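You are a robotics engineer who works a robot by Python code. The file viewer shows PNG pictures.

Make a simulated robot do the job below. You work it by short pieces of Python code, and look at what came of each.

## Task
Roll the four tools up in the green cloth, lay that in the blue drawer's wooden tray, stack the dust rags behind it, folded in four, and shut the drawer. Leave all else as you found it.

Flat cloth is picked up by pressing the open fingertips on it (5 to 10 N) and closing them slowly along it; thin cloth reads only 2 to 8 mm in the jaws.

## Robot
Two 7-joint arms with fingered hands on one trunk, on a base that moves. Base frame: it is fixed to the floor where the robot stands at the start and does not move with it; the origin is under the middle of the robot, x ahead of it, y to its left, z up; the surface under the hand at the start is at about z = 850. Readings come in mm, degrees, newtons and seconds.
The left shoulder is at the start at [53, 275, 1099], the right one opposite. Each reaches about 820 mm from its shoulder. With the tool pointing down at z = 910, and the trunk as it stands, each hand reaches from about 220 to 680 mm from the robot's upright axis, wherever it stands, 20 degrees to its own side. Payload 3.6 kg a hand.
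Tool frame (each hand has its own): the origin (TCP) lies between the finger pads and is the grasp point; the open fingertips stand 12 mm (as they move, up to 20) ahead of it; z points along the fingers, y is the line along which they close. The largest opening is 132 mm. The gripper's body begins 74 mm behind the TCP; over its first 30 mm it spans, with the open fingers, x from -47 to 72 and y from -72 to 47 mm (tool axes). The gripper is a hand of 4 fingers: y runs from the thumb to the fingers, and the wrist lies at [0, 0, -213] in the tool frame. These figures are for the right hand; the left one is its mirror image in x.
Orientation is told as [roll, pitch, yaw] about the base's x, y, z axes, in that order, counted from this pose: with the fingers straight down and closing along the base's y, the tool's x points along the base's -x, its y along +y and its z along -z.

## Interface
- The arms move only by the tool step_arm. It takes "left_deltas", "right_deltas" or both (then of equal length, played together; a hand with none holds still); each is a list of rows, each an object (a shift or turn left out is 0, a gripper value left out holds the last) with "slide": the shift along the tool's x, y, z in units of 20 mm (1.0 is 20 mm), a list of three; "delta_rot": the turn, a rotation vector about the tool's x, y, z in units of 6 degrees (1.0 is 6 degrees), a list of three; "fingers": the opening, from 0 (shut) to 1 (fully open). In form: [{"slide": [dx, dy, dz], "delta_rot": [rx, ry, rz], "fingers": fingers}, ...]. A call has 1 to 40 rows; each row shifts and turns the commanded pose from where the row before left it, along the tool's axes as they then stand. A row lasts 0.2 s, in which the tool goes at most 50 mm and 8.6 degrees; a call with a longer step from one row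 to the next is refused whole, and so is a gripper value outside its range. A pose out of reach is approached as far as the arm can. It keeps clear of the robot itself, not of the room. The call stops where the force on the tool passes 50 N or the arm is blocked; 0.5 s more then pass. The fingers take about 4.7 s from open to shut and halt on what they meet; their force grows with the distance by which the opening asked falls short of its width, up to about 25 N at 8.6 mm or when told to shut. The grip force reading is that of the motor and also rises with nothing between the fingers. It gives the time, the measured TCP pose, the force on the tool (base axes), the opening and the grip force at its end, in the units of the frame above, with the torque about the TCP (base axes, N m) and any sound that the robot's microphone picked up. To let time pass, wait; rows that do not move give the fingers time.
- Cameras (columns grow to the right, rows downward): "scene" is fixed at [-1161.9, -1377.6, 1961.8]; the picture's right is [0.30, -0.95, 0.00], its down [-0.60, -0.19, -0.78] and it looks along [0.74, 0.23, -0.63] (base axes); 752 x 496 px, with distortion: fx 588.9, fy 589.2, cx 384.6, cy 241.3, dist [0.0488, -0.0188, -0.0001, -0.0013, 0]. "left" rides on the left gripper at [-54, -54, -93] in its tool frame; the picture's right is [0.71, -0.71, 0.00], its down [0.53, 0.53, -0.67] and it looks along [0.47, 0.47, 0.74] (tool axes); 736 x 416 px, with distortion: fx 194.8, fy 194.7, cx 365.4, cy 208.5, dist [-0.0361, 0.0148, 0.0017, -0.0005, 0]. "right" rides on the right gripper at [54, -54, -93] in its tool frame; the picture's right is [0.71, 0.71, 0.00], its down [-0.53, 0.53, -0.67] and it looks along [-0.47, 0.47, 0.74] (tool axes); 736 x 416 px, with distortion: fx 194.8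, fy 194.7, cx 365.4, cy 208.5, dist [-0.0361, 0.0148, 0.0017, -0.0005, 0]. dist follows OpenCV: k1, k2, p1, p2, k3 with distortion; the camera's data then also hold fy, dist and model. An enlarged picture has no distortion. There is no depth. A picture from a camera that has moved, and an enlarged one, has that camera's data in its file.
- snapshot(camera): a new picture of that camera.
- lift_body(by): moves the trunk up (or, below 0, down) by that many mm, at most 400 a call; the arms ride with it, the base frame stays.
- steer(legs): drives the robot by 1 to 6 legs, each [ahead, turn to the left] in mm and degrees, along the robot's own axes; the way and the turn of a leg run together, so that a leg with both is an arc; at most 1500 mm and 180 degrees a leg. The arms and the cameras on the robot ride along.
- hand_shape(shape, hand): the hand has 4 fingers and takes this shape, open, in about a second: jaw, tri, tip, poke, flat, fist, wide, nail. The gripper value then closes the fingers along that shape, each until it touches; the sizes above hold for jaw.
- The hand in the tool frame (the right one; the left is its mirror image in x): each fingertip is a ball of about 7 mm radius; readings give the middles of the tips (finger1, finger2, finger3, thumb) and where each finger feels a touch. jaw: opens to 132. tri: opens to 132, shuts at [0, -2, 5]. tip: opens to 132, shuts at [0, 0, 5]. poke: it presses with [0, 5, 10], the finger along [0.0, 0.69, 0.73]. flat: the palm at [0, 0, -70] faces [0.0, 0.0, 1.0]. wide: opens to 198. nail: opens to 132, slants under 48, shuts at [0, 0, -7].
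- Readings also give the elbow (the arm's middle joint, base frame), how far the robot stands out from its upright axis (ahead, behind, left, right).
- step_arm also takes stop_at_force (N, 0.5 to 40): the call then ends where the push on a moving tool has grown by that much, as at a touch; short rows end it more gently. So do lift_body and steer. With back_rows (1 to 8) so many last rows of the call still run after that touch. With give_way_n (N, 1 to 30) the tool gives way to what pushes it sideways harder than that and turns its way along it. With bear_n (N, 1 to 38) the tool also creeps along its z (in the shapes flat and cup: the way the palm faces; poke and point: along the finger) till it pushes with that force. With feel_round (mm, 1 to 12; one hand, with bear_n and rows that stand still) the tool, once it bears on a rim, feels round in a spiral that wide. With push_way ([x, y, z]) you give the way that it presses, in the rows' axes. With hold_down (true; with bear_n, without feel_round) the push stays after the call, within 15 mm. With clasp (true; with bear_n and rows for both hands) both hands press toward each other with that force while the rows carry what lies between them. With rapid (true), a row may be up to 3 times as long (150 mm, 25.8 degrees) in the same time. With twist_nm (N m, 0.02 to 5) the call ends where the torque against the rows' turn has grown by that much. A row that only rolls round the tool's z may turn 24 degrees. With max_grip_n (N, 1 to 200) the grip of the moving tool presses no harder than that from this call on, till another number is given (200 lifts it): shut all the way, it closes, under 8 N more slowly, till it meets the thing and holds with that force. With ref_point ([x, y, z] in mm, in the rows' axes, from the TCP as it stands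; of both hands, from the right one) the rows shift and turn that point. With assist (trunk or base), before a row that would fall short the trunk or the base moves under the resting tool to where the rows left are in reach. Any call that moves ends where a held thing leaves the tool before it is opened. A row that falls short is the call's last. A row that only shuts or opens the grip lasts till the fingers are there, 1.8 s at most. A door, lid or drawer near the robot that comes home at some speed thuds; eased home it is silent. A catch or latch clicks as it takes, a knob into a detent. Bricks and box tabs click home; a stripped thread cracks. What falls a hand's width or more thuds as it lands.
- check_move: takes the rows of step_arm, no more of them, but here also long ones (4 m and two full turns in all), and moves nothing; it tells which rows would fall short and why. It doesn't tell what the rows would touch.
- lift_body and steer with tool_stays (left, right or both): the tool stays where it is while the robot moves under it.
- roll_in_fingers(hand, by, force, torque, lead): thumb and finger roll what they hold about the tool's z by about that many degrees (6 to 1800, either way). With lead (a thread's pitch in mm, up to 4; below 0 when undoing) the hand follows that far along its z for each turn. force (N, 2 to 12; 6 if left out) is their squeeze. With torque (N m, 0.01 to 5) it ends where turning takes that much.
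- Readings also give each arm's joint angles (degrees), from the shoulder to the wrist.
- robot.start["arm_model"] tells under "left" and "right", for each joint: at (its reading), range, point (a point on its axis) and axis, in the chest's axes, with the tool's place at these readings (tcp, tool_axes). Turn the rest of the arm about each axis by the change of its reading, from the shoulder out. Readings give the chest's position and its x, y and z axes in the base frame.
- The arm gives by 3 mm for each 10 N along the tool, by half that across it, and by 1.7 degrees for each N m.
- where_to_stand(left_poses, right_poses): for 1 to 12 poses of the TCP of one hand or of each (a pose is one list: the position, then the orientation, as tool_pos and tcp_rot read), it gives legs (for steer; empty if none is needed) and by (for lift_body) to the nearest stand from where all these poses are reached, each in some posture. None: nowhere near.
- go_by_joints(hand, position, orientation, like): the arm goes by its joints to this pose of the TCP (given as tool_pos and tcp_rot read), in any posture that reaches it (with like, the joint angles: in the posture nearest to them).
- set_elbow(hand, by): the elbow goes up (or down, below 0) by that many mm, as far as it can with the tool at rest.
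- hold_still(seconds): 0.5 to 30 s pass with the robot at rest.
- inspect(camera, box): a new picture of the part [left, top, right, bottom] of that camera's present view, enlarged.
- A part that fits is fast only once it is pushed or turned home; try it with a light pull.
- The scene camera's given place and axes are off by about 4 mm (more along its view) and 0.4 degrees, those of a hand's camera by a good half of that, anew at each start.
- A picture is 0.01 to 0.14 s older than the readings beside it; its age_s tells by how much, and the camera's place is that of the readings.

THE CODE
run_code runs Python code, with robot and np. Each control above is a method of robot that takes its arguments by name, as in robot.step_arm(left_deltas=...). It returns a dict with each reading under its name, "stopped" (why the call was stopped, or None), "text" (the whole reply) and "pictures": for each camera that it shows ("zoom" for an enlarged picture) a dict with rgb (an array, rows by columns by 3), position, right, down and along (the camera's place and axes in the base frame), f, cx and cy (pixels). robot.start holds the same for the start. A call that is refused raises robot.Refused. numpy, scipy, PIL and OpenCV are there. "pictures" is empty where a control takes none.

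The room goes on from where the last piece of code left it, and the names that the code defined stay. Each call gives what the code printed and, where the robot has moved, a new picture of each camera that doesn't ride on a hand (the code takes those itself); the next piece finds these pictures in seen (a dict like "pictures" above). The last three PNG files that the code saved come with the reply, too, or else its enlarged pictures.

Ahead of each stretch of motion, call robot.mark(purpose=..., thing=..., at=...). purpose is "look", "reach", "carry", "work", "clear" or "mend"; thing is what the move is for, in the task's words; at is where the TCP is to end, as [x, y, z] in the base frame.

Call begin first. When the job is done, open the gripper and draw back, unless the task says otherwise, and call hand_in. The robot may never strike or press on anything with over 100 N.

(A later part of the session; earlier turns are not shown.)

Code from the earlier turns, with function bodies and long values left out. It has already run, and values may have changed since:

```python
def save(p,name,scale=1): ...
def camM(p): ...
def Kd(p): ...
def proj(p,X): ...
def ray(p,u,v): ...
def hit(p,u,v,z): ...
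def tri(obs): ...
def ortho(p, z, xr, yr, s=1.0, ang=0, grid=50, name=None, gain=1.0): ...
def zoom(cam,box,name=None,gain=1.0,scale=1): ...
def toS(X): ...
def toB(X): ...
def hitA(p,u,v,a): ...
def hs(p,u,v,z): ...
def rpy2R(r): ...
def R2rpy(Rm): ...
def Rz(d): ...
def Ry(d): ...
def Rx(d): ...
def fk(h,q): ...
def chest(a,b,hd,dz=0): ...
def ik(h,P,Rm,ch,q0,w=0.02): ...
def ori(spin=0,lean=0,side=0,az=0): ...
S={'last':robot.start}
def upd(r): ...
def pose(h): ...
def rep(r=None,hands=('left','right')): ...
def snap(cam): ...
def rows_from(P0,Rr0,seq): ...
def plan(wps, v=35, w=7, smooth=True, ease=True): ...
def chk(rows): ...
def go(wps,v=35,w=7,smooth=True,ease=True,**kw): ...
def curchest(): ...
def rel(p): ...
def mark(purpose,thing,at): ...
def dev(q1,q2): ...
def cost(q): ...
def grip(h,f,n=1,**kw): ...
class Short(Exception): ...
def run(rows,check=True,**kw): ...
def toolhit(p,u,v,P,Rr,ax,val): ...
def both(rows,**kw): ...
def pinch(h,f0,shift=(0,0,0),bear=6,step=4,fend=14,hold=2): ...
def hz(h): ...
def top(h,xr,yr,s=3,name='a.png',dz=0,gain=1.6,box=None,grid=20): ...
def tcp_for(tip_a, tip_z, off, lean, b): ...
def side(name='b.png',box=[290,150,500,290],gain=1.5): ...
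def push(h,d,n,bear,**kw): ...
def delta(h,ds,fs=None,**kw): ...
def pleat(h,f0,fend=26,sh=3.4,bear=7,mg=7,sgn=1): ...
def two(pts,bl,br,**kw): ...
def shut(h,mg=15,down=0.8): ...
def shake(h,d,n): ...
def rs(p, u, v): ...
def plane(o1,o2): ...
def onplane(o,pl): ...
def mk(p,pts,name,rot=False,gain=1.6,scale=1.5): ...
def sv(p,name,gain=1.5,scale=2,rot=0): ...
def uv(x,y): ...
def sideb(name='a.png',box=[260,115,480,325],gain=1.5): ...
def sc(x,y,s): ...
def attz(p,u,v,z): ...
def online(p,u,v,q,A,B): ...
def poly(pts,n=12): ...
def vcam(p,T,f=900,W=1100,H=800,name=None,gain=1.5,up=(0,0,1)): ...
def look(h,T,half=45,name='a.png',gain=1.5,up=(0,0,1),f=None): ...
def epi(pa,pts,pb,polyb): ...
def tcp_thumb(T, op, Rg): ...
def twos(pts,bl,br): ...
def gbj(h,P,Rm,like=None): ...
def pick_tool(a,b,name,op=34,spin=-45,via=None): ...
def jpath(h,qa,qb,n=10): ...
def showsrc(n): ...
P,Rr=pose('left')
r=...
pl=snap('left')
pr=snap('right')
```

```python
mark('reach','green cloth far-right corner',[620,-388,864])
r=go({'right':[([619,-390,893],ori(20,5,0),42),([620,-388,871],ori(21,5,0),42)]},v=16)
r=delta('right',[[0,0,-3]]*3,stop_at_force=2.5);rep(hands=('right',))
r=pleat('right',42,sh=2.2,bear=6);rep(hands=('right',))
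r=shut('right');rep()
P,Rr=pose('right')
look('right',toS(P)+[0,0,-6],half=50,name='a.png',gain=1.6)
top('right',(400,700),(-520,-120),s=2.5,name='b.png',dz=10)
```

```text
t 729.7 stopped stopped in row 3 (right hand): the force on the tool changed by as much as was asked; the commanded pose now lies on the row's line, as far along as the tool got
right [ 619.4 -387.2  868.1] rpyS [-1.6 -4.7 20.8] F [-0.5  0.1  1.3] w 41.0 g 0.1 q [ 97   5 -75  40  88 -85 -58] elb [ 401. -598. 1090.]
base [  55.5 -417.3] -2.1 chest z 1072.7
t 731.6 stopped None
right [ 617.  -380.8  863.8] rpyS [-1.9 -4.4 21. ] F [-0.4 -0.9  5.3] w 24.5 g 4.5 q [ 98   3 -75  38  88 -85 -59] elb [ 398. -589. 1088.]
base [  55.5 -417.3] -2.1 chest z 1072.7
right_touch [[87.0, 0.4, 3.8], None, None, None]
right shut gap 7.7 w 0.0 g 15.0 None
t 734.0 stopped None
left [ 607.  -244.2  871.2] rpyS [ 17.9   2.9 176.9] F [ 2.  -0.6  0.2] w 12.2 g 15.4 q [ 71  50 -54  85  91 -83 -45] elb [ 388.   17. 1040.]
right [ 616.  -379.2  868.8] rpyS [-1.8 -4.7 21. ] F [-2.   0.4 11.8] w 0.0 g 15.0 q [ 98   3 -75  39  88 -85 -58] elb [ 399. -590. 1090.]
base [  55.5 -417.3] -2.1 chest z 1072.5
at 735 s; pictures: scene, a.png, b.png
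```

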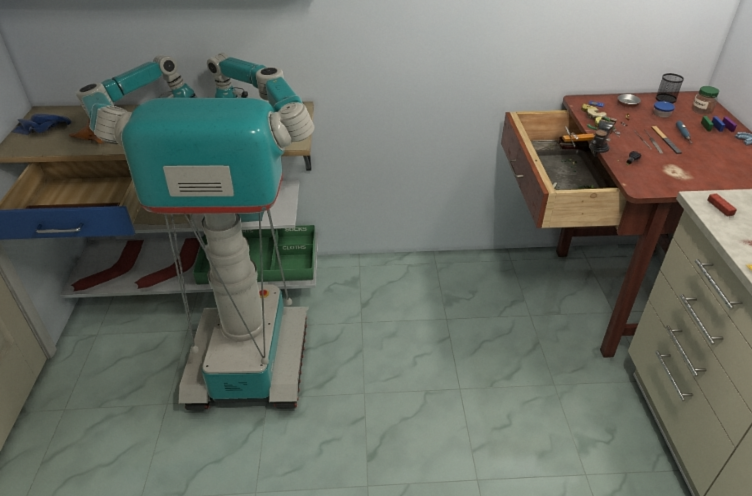

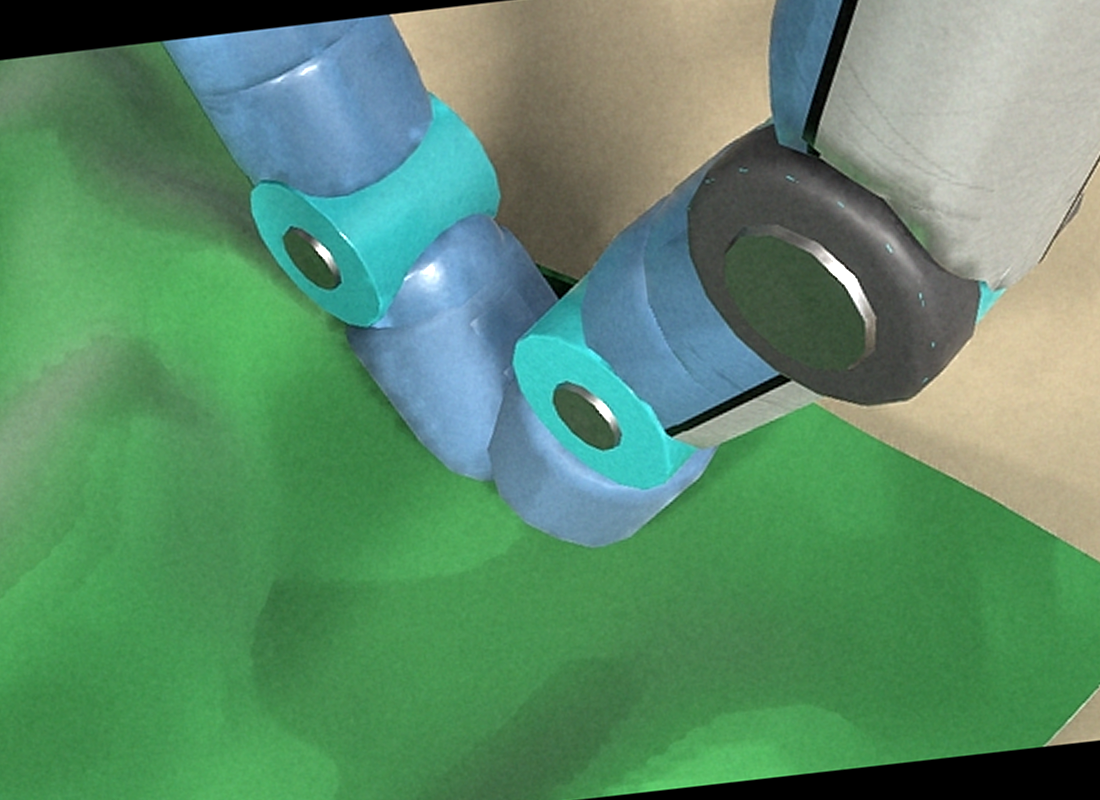

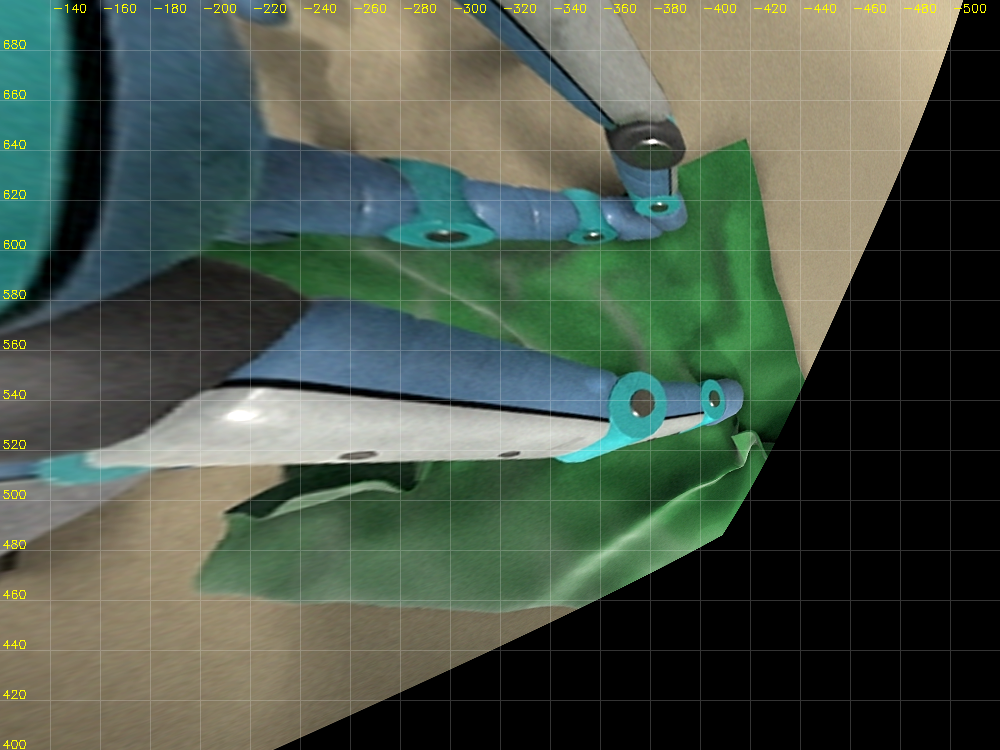

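```python
for o in [(21,0,3),(21,1,3),(21,1,4),(21,0,5),(21,2,2)]:
  t=robot.check_move(**plan({'right':[([619,-386,880],ori(*o),42),([620,-390,864],ori(*o),42),([618,-383,862],ori(*o),42)]},v=20))['text'];print(o,t[:200].replace('\n',' '))
```

```text
(21, 0, 3) every row is in reach right fingertips at the last pose, as now bent (base frame): [[655.0, -196.0, 853.0], [712.0, -141.0, 850.0], [774.0, -90.0, 856.0], [717.0, -146.0, 849.0]]
(21, 1, 3) every row is in reach right fingertips at the last pose, as now bent (base frame): [[655.0, -195.0, 852.0], [712.0, -141.0, 850.0], [774.0, -90.0, 857.0], [717.0, -146.0, 850.0]]
(21, 1, 4) every row is in reach right fingertips at the last pose, as now bent (base frame): [[655.0, -195.0, 852.0], [712.0, -141.0, 850.0], [774.0, -90.0, 858.0], [717.0, -146.0, 849.0]]
(21, 0, 5) every row is in reach right fingertips at the last pose, as now bent (base frame): [[655.0, -195.0, 852.0], [712.0, -141.0, 850.0], [774.0, -90.0, 857.0], [717.0, -146.0, 849.0]]
(21, 2, 2) every row is in reach right fingertips at the last pose, as now bent (base frame): [[655.0, -196.0, 851.0], [712.0, -141.0, 850.0], [774.0, -91.0, 858.0], [717.0, -146.0, 850.0]]
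at 735 s; pictures: scene
```

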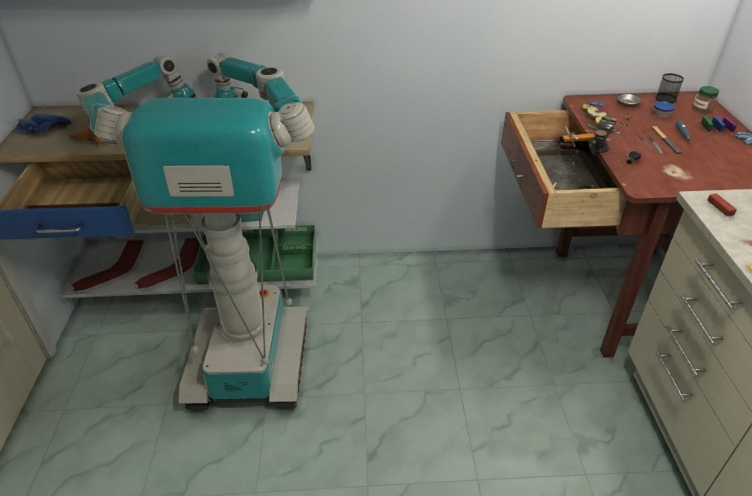

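```python
mark('mend','green cloth far-right corner',[621,-387,864])
r=go({'right':[([618,-382,881],ori(21,2,1),42),([620,-386,882],ori(21,0,3),42)]},v=8)
r=grip('right',42,2)
r=go({'right':[([621,-387,871],None,42)]},v=12)
r=delta('right',[[0,0,-3]]*3,stop_at_force=2.5);rep(hands=('right',))
r=pleat('right',42,sh=2.0,bear=6.5);rep(hands=('right',))
r=shut('right');rep()
P,Rr=pose('right')
look('right',toS(P)+[0,0,-6],half=50,name='a.png',gain=1.6)
top('right',(400,700),(-520,-120),s=2.5,name='b.png',dz=10)
```

```text
t 738.2 stopped stopped in row 3 (right hand): the force on the tool changed by as much as was asked; the commanded pose now lies on the row's line, as far along as the tool got
right [ 621.3 -387.   868.2] rpyS [ 2.4 -0.9 20.8] F [-0.3  0.6  1.9] w 41.4 g 0.1 q [ 98   0 -72  28  90 -88 -67] elb [ 394. -577. 1087.]
base [  55.5 -417.3] -2.1 chest z 1072.4
t 740.1 stopped None
right [ 618.7 -380.7  864.7] rpyS [ 2.5 -0.9 20.8] F [-0.1  0.3  1.3] w 28.1 g 7.0 q [ 98  -1 -71  26  90 -87 -67] elb [ 391. -570. 1085.]
base [  55.5 -417.3] -2.1 chest z 1072.3
right shut gap 12.2 w 2.2 g 14.9 None
t 742.8 stopped None
left [ 607.5 -244.   870.8] rpyS [ 17.9   2.9 176.9] F [ 2.  -0.5  0.3] w 12.2 g 15.8 q [ 71  50 -54  85  91 -83 -45] elb [ 388.   17. 1040.]
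right [ 618.4 -379.9  867. ] rpyS [ 2.6 -1.  20.9] F [-0.9  1.4  7.4] w 2.2 g 14.9 q [ 98  -1 -71  27  90 -87 -67] elb [ 391. -570. 1086.]
base [  55.5 -417.3] -2.1 chest z 1072.4
at 743 s; pictures: scene, a.png, b.png
```

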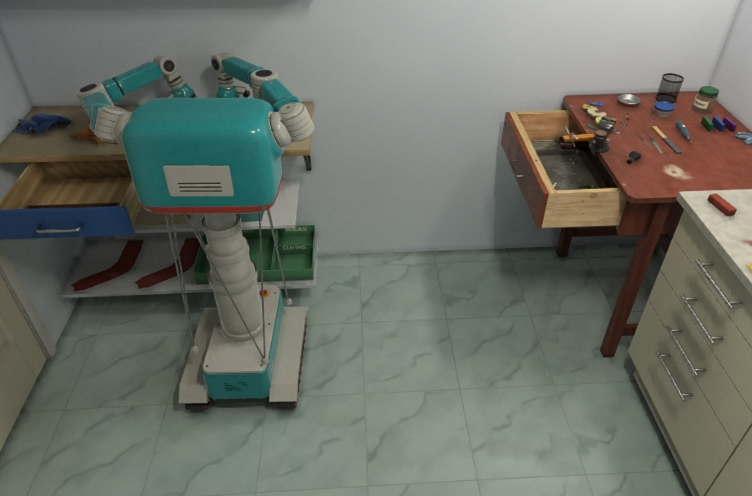

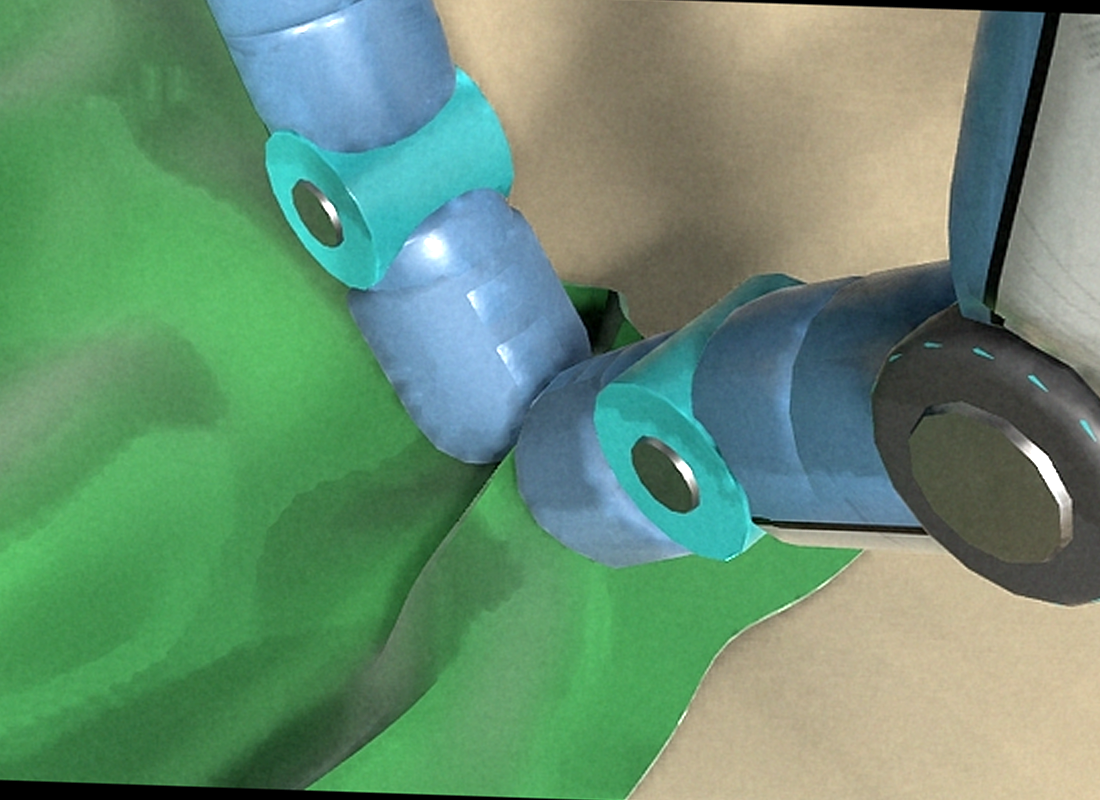

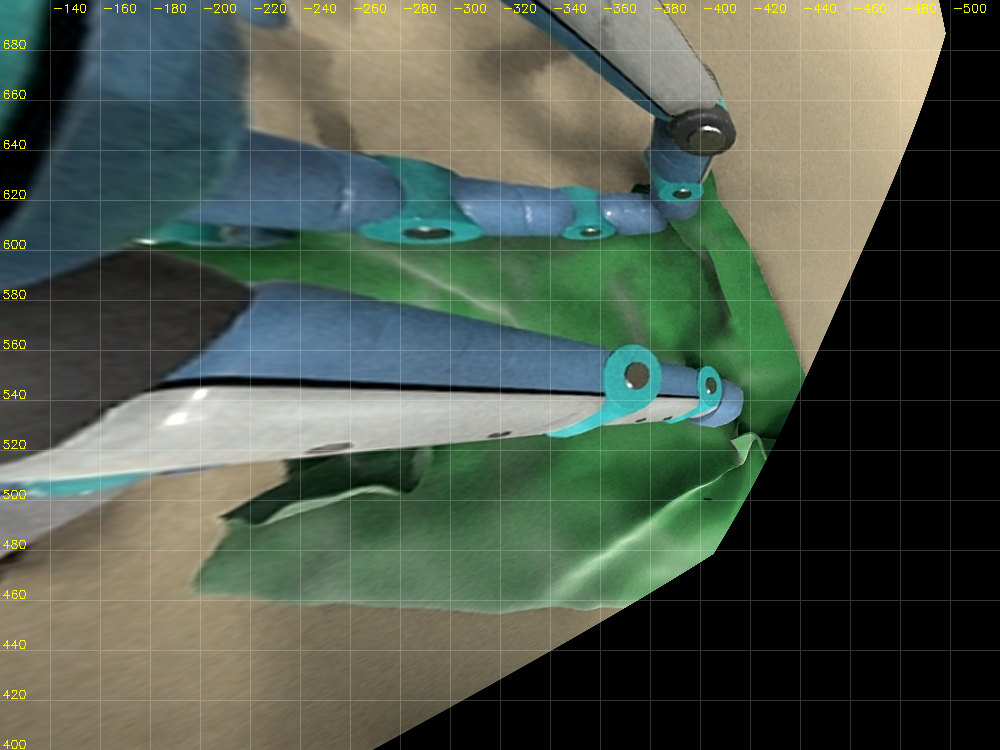

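```python
mark('work','green cloth',[505,-332,955])
L=[([605,-250,882],ori(178,2,-18),None),([590,-256,907],ori(180,2,-18),None),([562,-259,937],None,None),([520,-260,953],None,None)]
Rr_=[([615,-390,886],ori(14,1,9),None),([598,-399,915],ori(6,2,15),None),([568,-404,948],ori(0,2,18),None),([522,-406,966],None,None)]
r=go({'left':L,'right':Rr_},v=20)
rep()
print([round(np.array(S['last'][h+'_fingertips'])[1,1]-np.array(S['last'][h+'_fingertips'])[3,1],1) for h in ('left','right')])
look('left',[495,-300,880],half=90,name='a.png',gain=1.6)
look('right',[495,-360,880],half=90,name='b.png',gain=1.5)
```

```text
t 745.2 stopped None
left [ 520.5 -259.3  952.7] rpyS [  18.     1.7 -179.6] F [ 2.3 -0.4  0.2] w 12.2 g 15.0 q [ 74  58 -48 108  97 -89 -23] elb [ 373.   47. 1076.]
right [ 522.6 -406.8  963.1] rpyS [18.1 -1.9 -0.8] F [-0.9  0.4  1.4] w 1.8 g 14.9 q [ 91  29 -60  88  93 -84 -14] elb [ 412. -737. 1105.]
base [  55.5 -417.3] -2.1 chest z 1072.4
[np.float64(12.9), np.float64(12.2)]
at 745 s; pictures: scene, a.png, b.png
```

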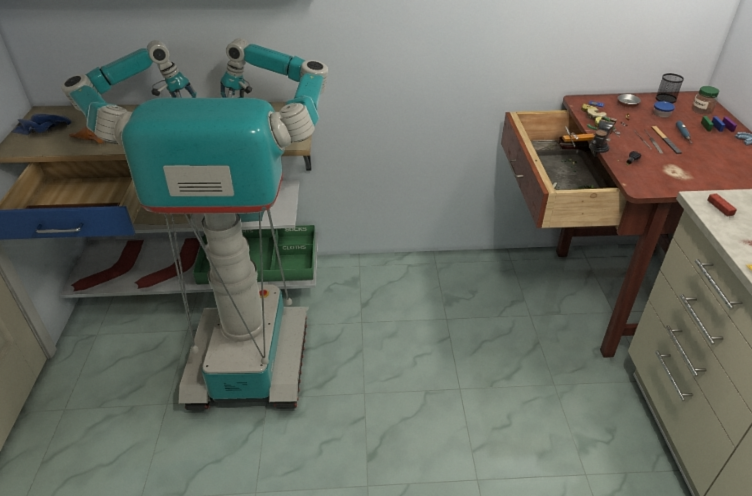

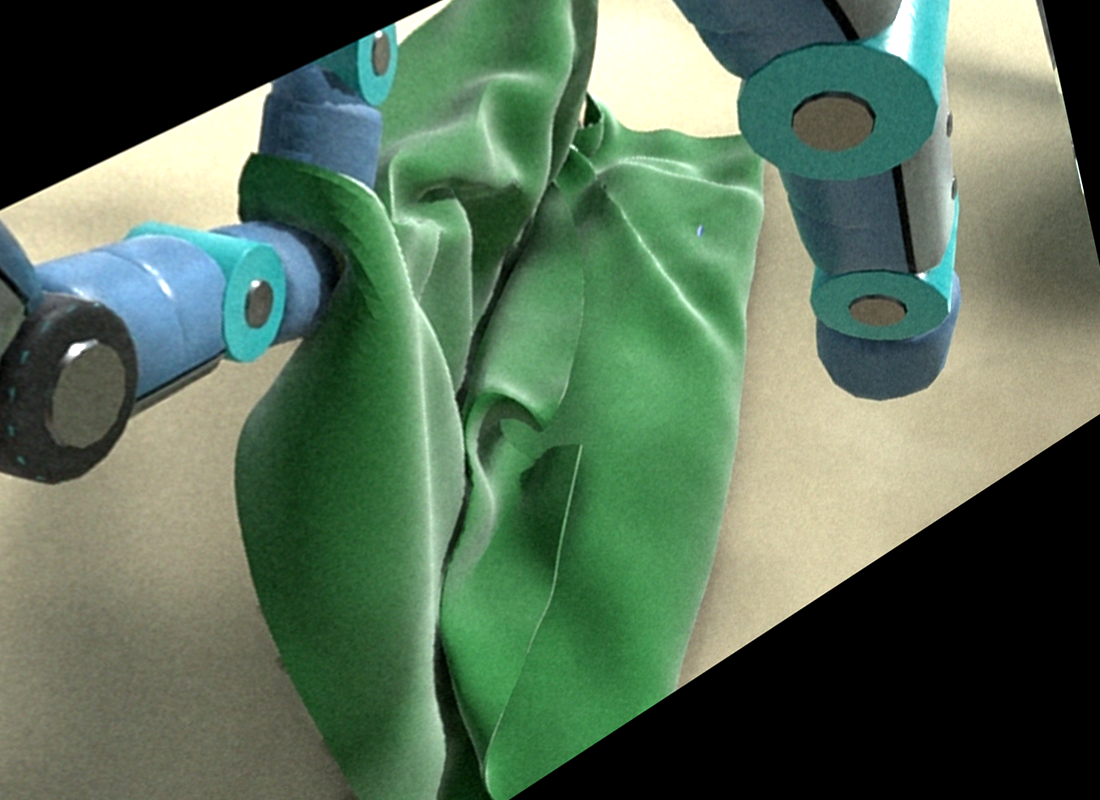

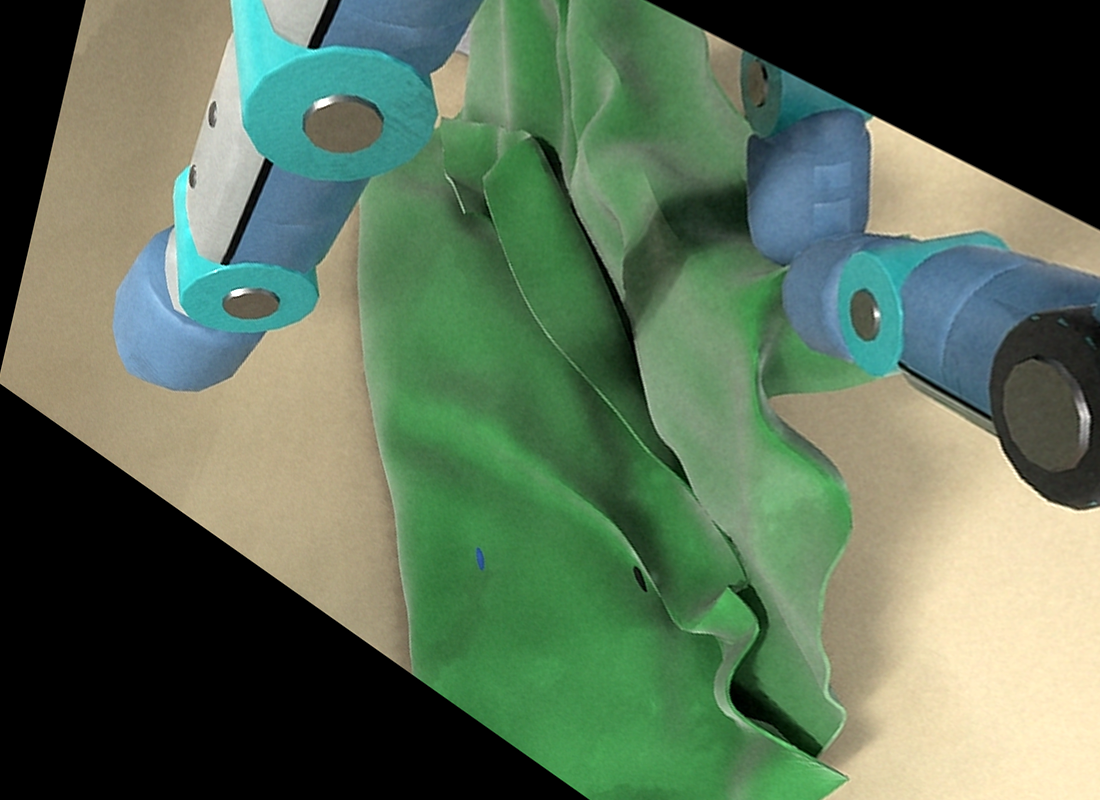

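```python
mark('work','green cloth',[455,-332,950])
L=[([492,-258,961],None,None),([458,-257,952],None,None)]
Rr_=[([492,-408,974],None,None),([455,-410,964],None,None)]
r=go({'left':L,'right':Rr_},v=16)
rep()
print([round(np.array(S['last'][h+'_fingertips'])[1,1]-np.array(S['last'][h+'_fingertips'])[3,1],1) for h in ('left','right')])
look('left',[480,-280,880],half=100,name='a.png',gain=1.6)
look('right',[480,-385,880],half=100,name='b.png',gain=1.5)
top('right',(380,620),(-520,-160),s=2.5,name='c.png',dz=8)
```

```text
t 746.9 stopped None
left [ 456.6 -258.4  951.7] rpyS [  18.     1.7 -179.6] F [ 2.  -0.7  0.1] w 12.2 g 14.9 q [ 72  64 -47 122  99 -86 -14] elb [ 354.   71. 1082.]
right [ 455.1 -410.1  963.5] rpyS [18.2 -1.9 -0.8] F [-0.7  0.7  1.3] w 1.8 g 15.2 q [ 91  33 -60 104  93 -83  -1] elb [ 409. -757. 1108.]
base [  55.5 -417.3] -2.1 chest z 1073.1
[np.float64(12.9), np.float64(12.2)]
at 747 s; pictures: scene, a.png, b.png, c.png
```

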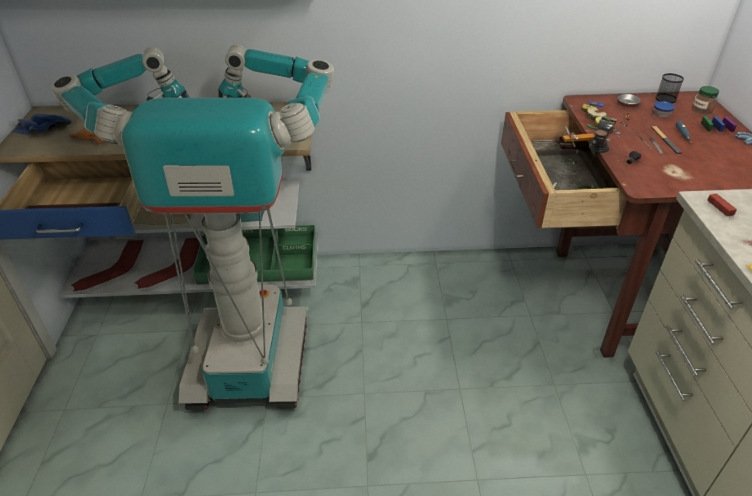

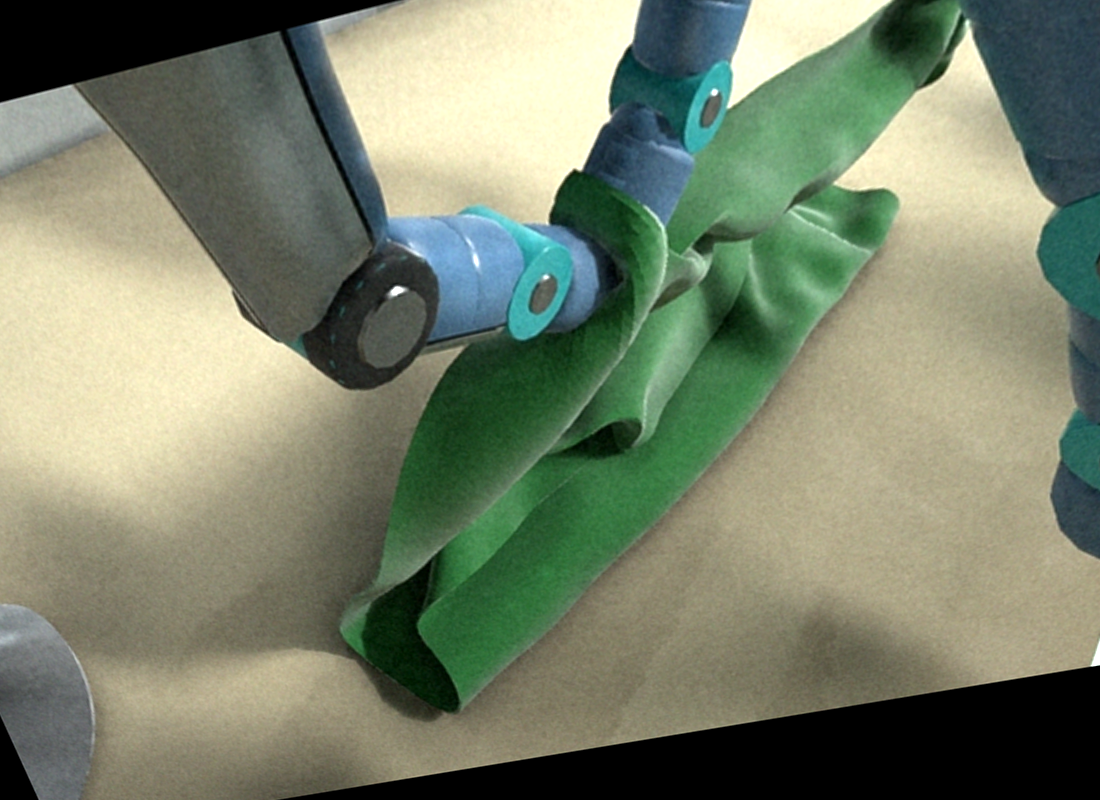

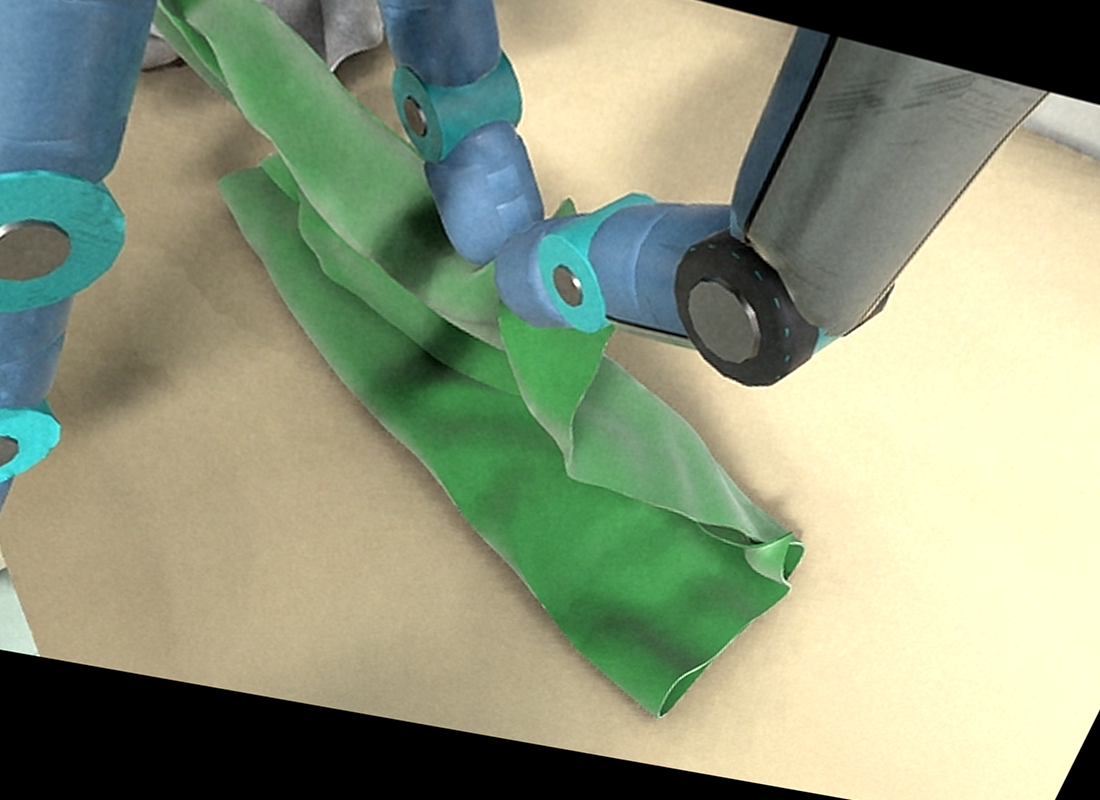

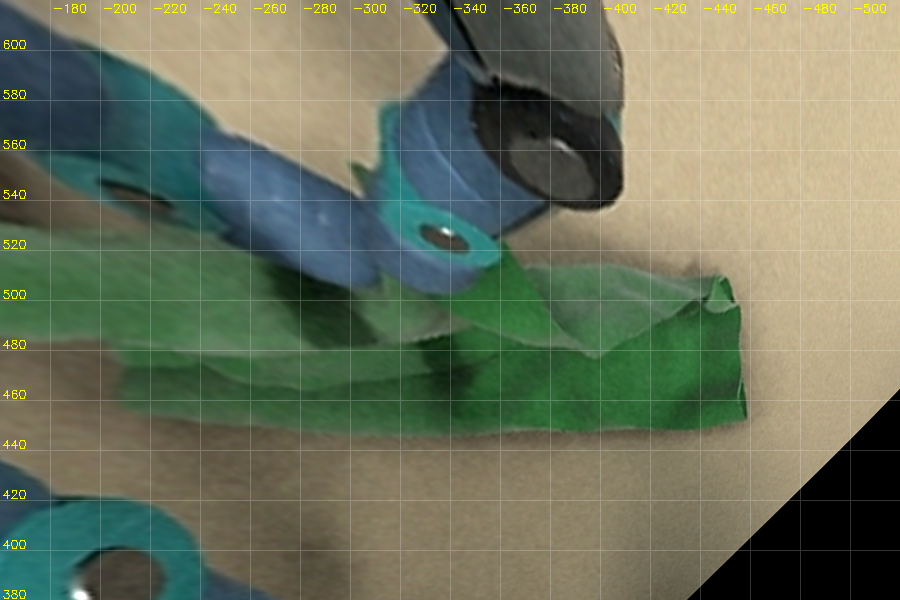

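```python
mark('work','green cloth',[408,-333,882])
L=[([430,-256,933],ori(180,6,-18),None),([411,-256,906],ori(180,10,-18),None),([406,-256,882],ori(180,12,-18),None)]
Rr_=[([426,-411,942],ori(0,6,18),None),([405,-411,913],ori(0,10,18),None),([399,-411,886],ori(0,12,18),None)]
r=go({'left':L,'right':Rr_},v=16)
rep()
print([round(np.array(S['last'][h+'_fingertips'])[1,1]-np.array(S['last'][h+'_fingertips'])[3,1],1) for h in ('left','right')])
look('left',[460,-260,865],half=100,name='a.png',gain=1.6)
look('right',[460,-405,865],half=100,name='b.png',gain=1.5)
```

```text
t 749.0 stopped None
left [ 406.6 -255.7  882. ] rpyS [  18.6   11.4 -175.8] F [ 2.2 -1.9  0.4] w 12.2 g 14.9 q [ 61  67 -51 143  76 -79   2] elb [ 327.   94. 1049.]
right [ 398.3 -411.   887. ] rpyS [ 18.4 -11.1  -3.5] F [-0.7  1.9  1.9] w 1.8 g 14.6 q [ 86  32 -70 124  72 -79  19] elb [ 408. -760. 1073.]
base [  55.5 -417.3] -2.1 chest z 1073.0
[np.float64(12.9), np.float64(12.2)]
at 749 s; pictures: scene, a.png, b.png
```

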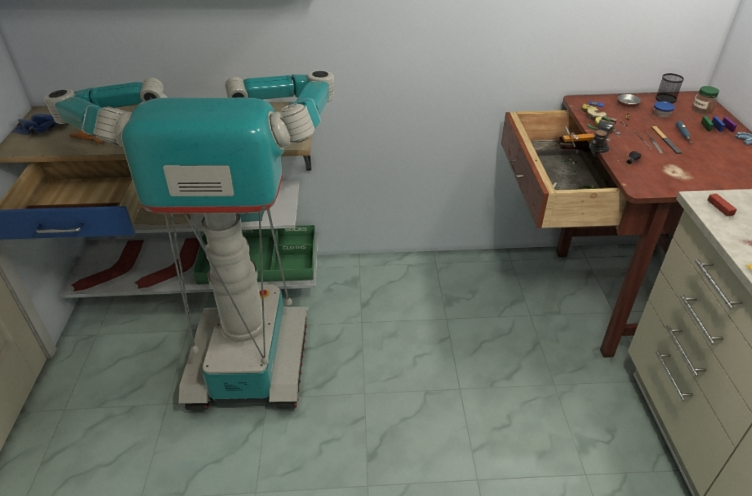

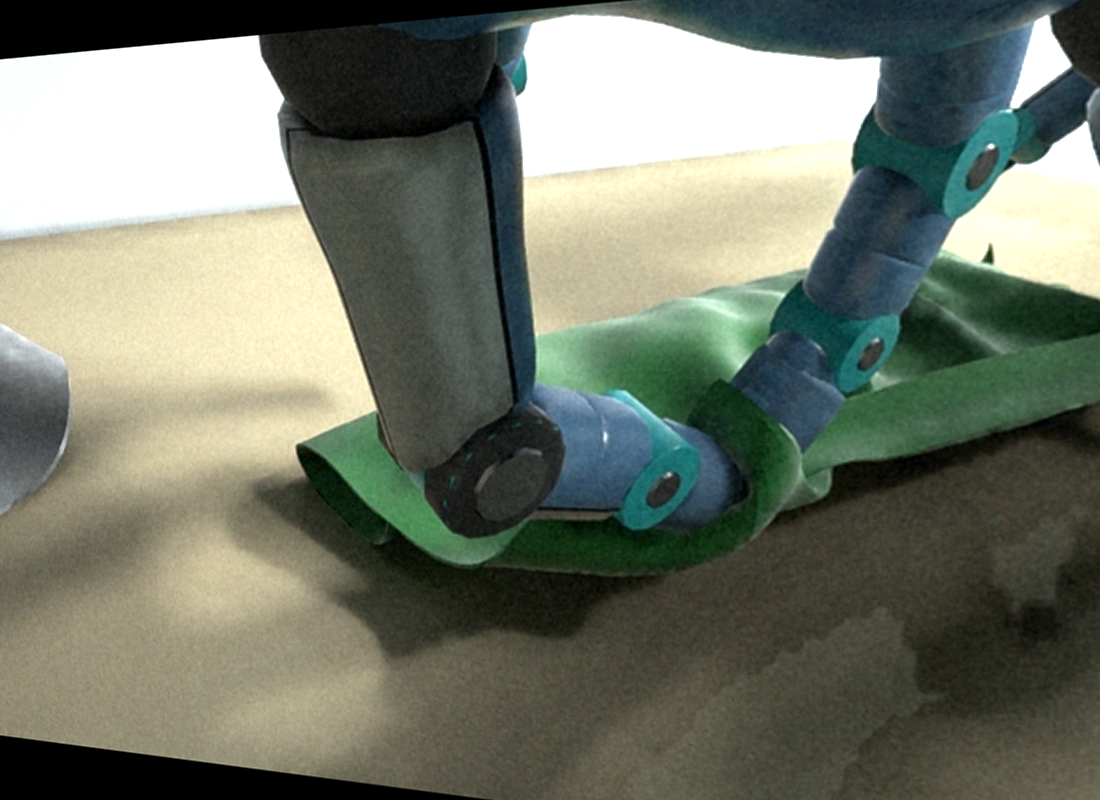

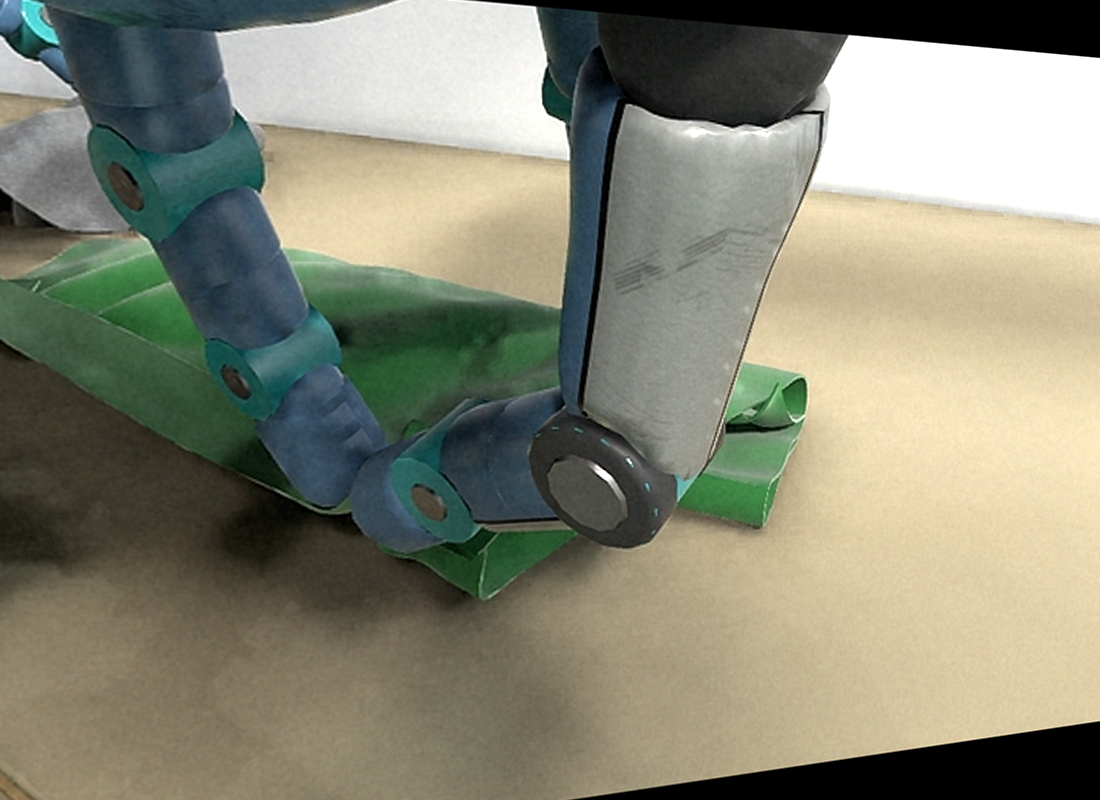

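```python
mark('clear','green cloth',[440,-333,925])
r=go({'left':[([405,-254,881],None,30),([405,-249,884],None,44)],'right':[([398,-413,885],None,30),([398,-418,888],None,44)]},v=4,ease=False)
r=both([{'fingers':44/132}]*2) if False else r
r=go({'left':[([410,-243,905],ori(180,8,-15),44),([445,-225,935],ori(180,3,-6),44)],'right':[([404,-425,910],ori(0,8,15),44),([443,-442,940],ori(0,3,6),44)]},v=22)
rep()
top('left',(350,560),(-500,-160),s=3,name='a.png',dz=10)
top('right',(350,560),(-500,-160),s=3,name='b.png',dz=10)
```

```text
t 751.7 stopped None
left [ 444.9 -226.1  935.3] rpyS [   6.1    3.1 -179.8] F [ 2.2 -0.4  0.4] w 44.3 g 0.0 q [ 74  64 -51 126  96 -94 -10] elb [ 355.   69. 1093.]
right [ 443.4 -442.4  940.1] rpyS [ 5.8 -3.2 -0.5] F [-0.8  0.5  1.2] w 45.4 g 0.1 q [ 94  33 -66 107  93 -90   2] elb [ 409. -751. 1120.]
base [  55.4 -417.3] -2.1 chest z 1073.0
at 752 s; pictures: scene, a.png, b.png
```

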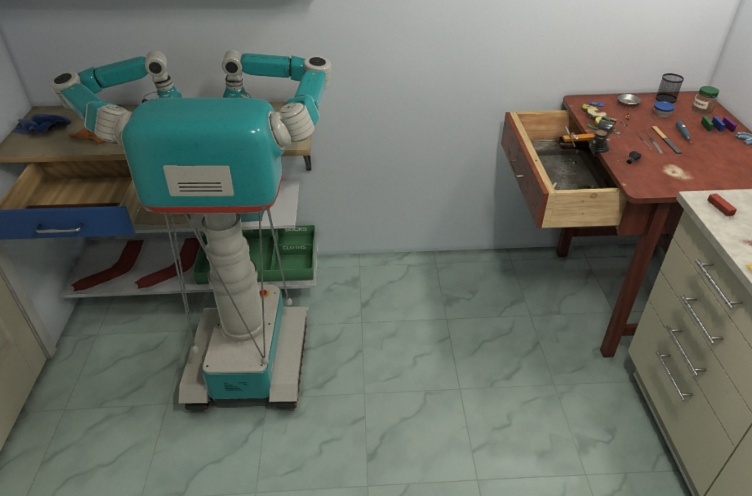

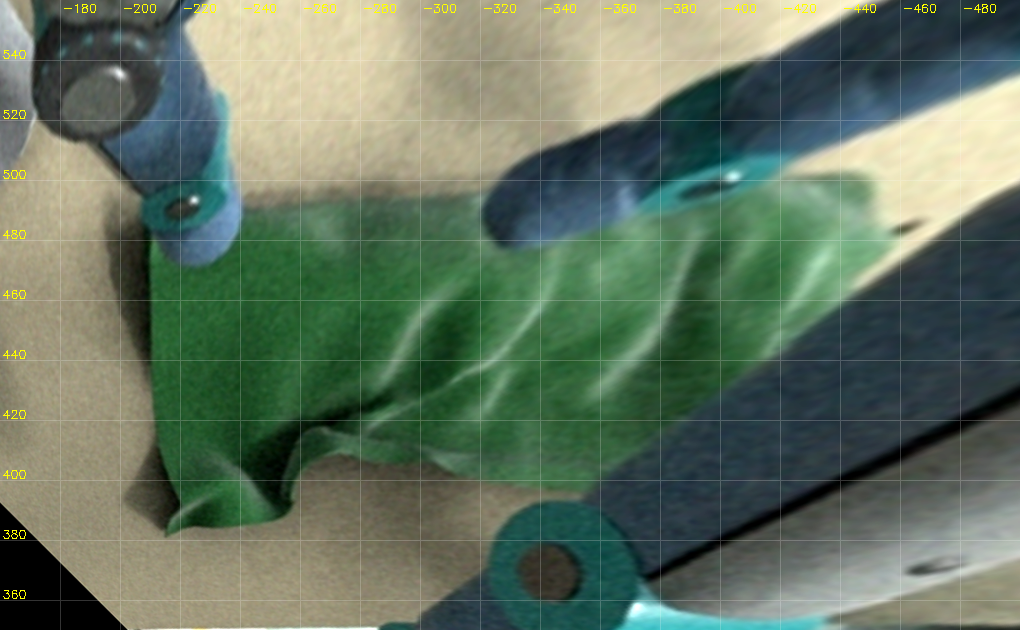

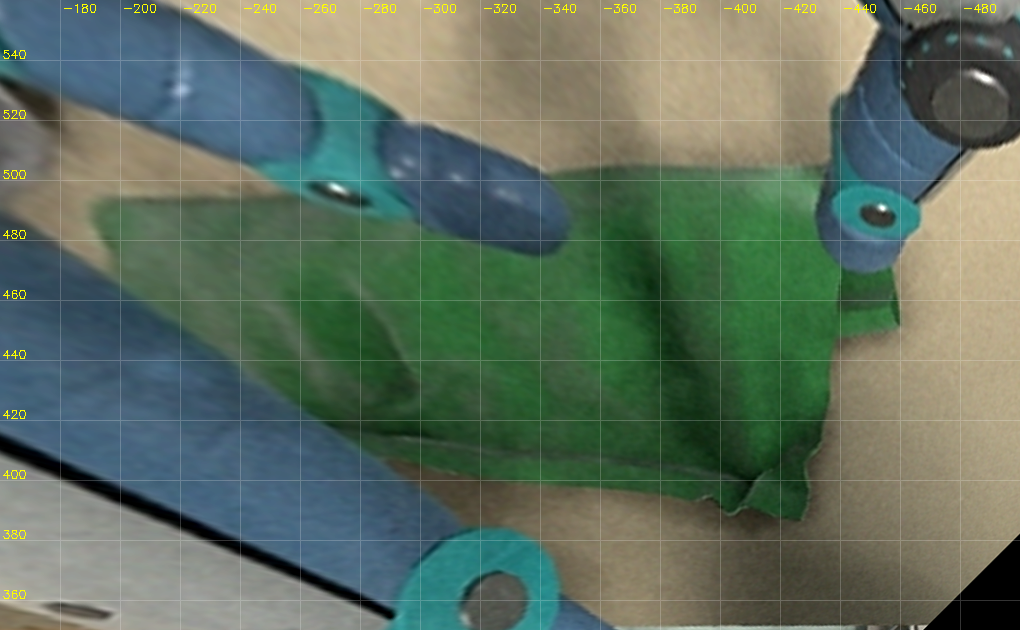

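```python
look('left',[460,-230,860],half=55,name='a.png',gain=1.8)
look('right',[460,-435,862],half=55,name='b.png',gain=1.6)
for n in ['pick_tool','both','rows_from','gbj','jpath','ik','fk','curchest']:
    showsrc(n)
```

```text
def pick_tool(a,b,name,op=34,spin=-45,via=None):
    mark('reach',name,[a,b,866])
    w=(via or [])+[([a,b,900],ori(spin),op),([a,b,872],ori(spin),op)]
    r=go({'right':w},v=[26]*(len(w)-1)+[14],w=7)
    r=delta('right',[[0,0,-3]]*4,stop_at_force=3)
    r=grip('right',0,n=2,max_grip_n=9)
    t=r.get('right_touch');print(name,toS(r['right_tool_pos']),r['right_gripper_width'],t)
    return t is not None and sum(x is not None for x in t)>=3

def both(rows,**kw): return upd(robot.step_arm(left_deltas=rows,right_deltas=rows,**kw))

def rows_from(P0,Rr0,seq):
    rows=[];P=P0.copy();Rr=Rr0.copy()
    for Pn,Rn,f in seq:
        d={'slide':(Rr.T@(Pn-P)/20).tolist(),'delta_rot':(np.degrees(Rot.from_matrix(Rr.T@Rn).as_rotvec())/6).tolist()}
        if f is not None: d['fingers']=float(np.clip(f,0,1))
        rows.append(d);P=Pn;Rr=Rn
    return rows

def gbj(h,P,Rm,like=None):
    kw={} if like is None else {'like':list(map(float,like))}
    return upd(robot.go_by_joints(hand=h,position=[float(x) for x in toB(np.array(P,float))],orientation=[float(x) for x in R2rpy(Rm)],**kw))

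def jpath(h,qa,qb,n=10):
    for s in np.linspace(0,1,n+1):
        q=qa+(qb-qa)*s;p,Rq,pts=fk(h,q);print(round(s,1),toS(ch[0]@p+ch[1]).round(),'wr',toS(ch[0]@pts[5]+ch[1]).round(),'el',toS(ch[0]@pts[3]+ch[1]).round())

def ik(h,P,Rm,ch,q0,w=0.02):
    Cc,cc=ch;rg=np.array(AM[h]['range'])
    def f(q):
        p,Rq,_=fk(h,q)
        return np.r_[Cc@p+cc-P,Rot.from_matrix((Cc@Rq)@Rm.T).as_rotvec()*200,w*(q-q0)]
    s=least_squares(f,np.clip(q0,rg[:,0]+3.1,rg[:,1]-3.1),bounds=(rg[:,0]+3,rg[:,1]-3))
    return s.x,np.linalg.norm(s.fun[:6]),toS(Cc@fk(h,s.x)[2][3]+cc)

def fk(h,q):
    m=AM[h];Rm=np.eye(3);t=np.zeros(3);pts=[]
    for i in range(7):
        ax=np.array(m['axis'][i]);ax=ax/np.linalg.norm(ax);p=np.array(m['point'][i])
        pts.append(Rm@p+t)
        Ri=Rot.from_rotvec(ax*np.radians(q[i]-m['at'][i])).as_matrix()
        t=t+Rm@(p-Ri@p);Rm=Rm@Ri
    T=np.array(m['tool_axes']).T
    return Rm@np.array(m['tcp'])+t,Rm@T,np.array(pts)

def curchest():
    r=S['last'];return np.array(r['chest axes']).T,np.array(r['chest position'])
at 752 s; pictures: a.png, b.png
```

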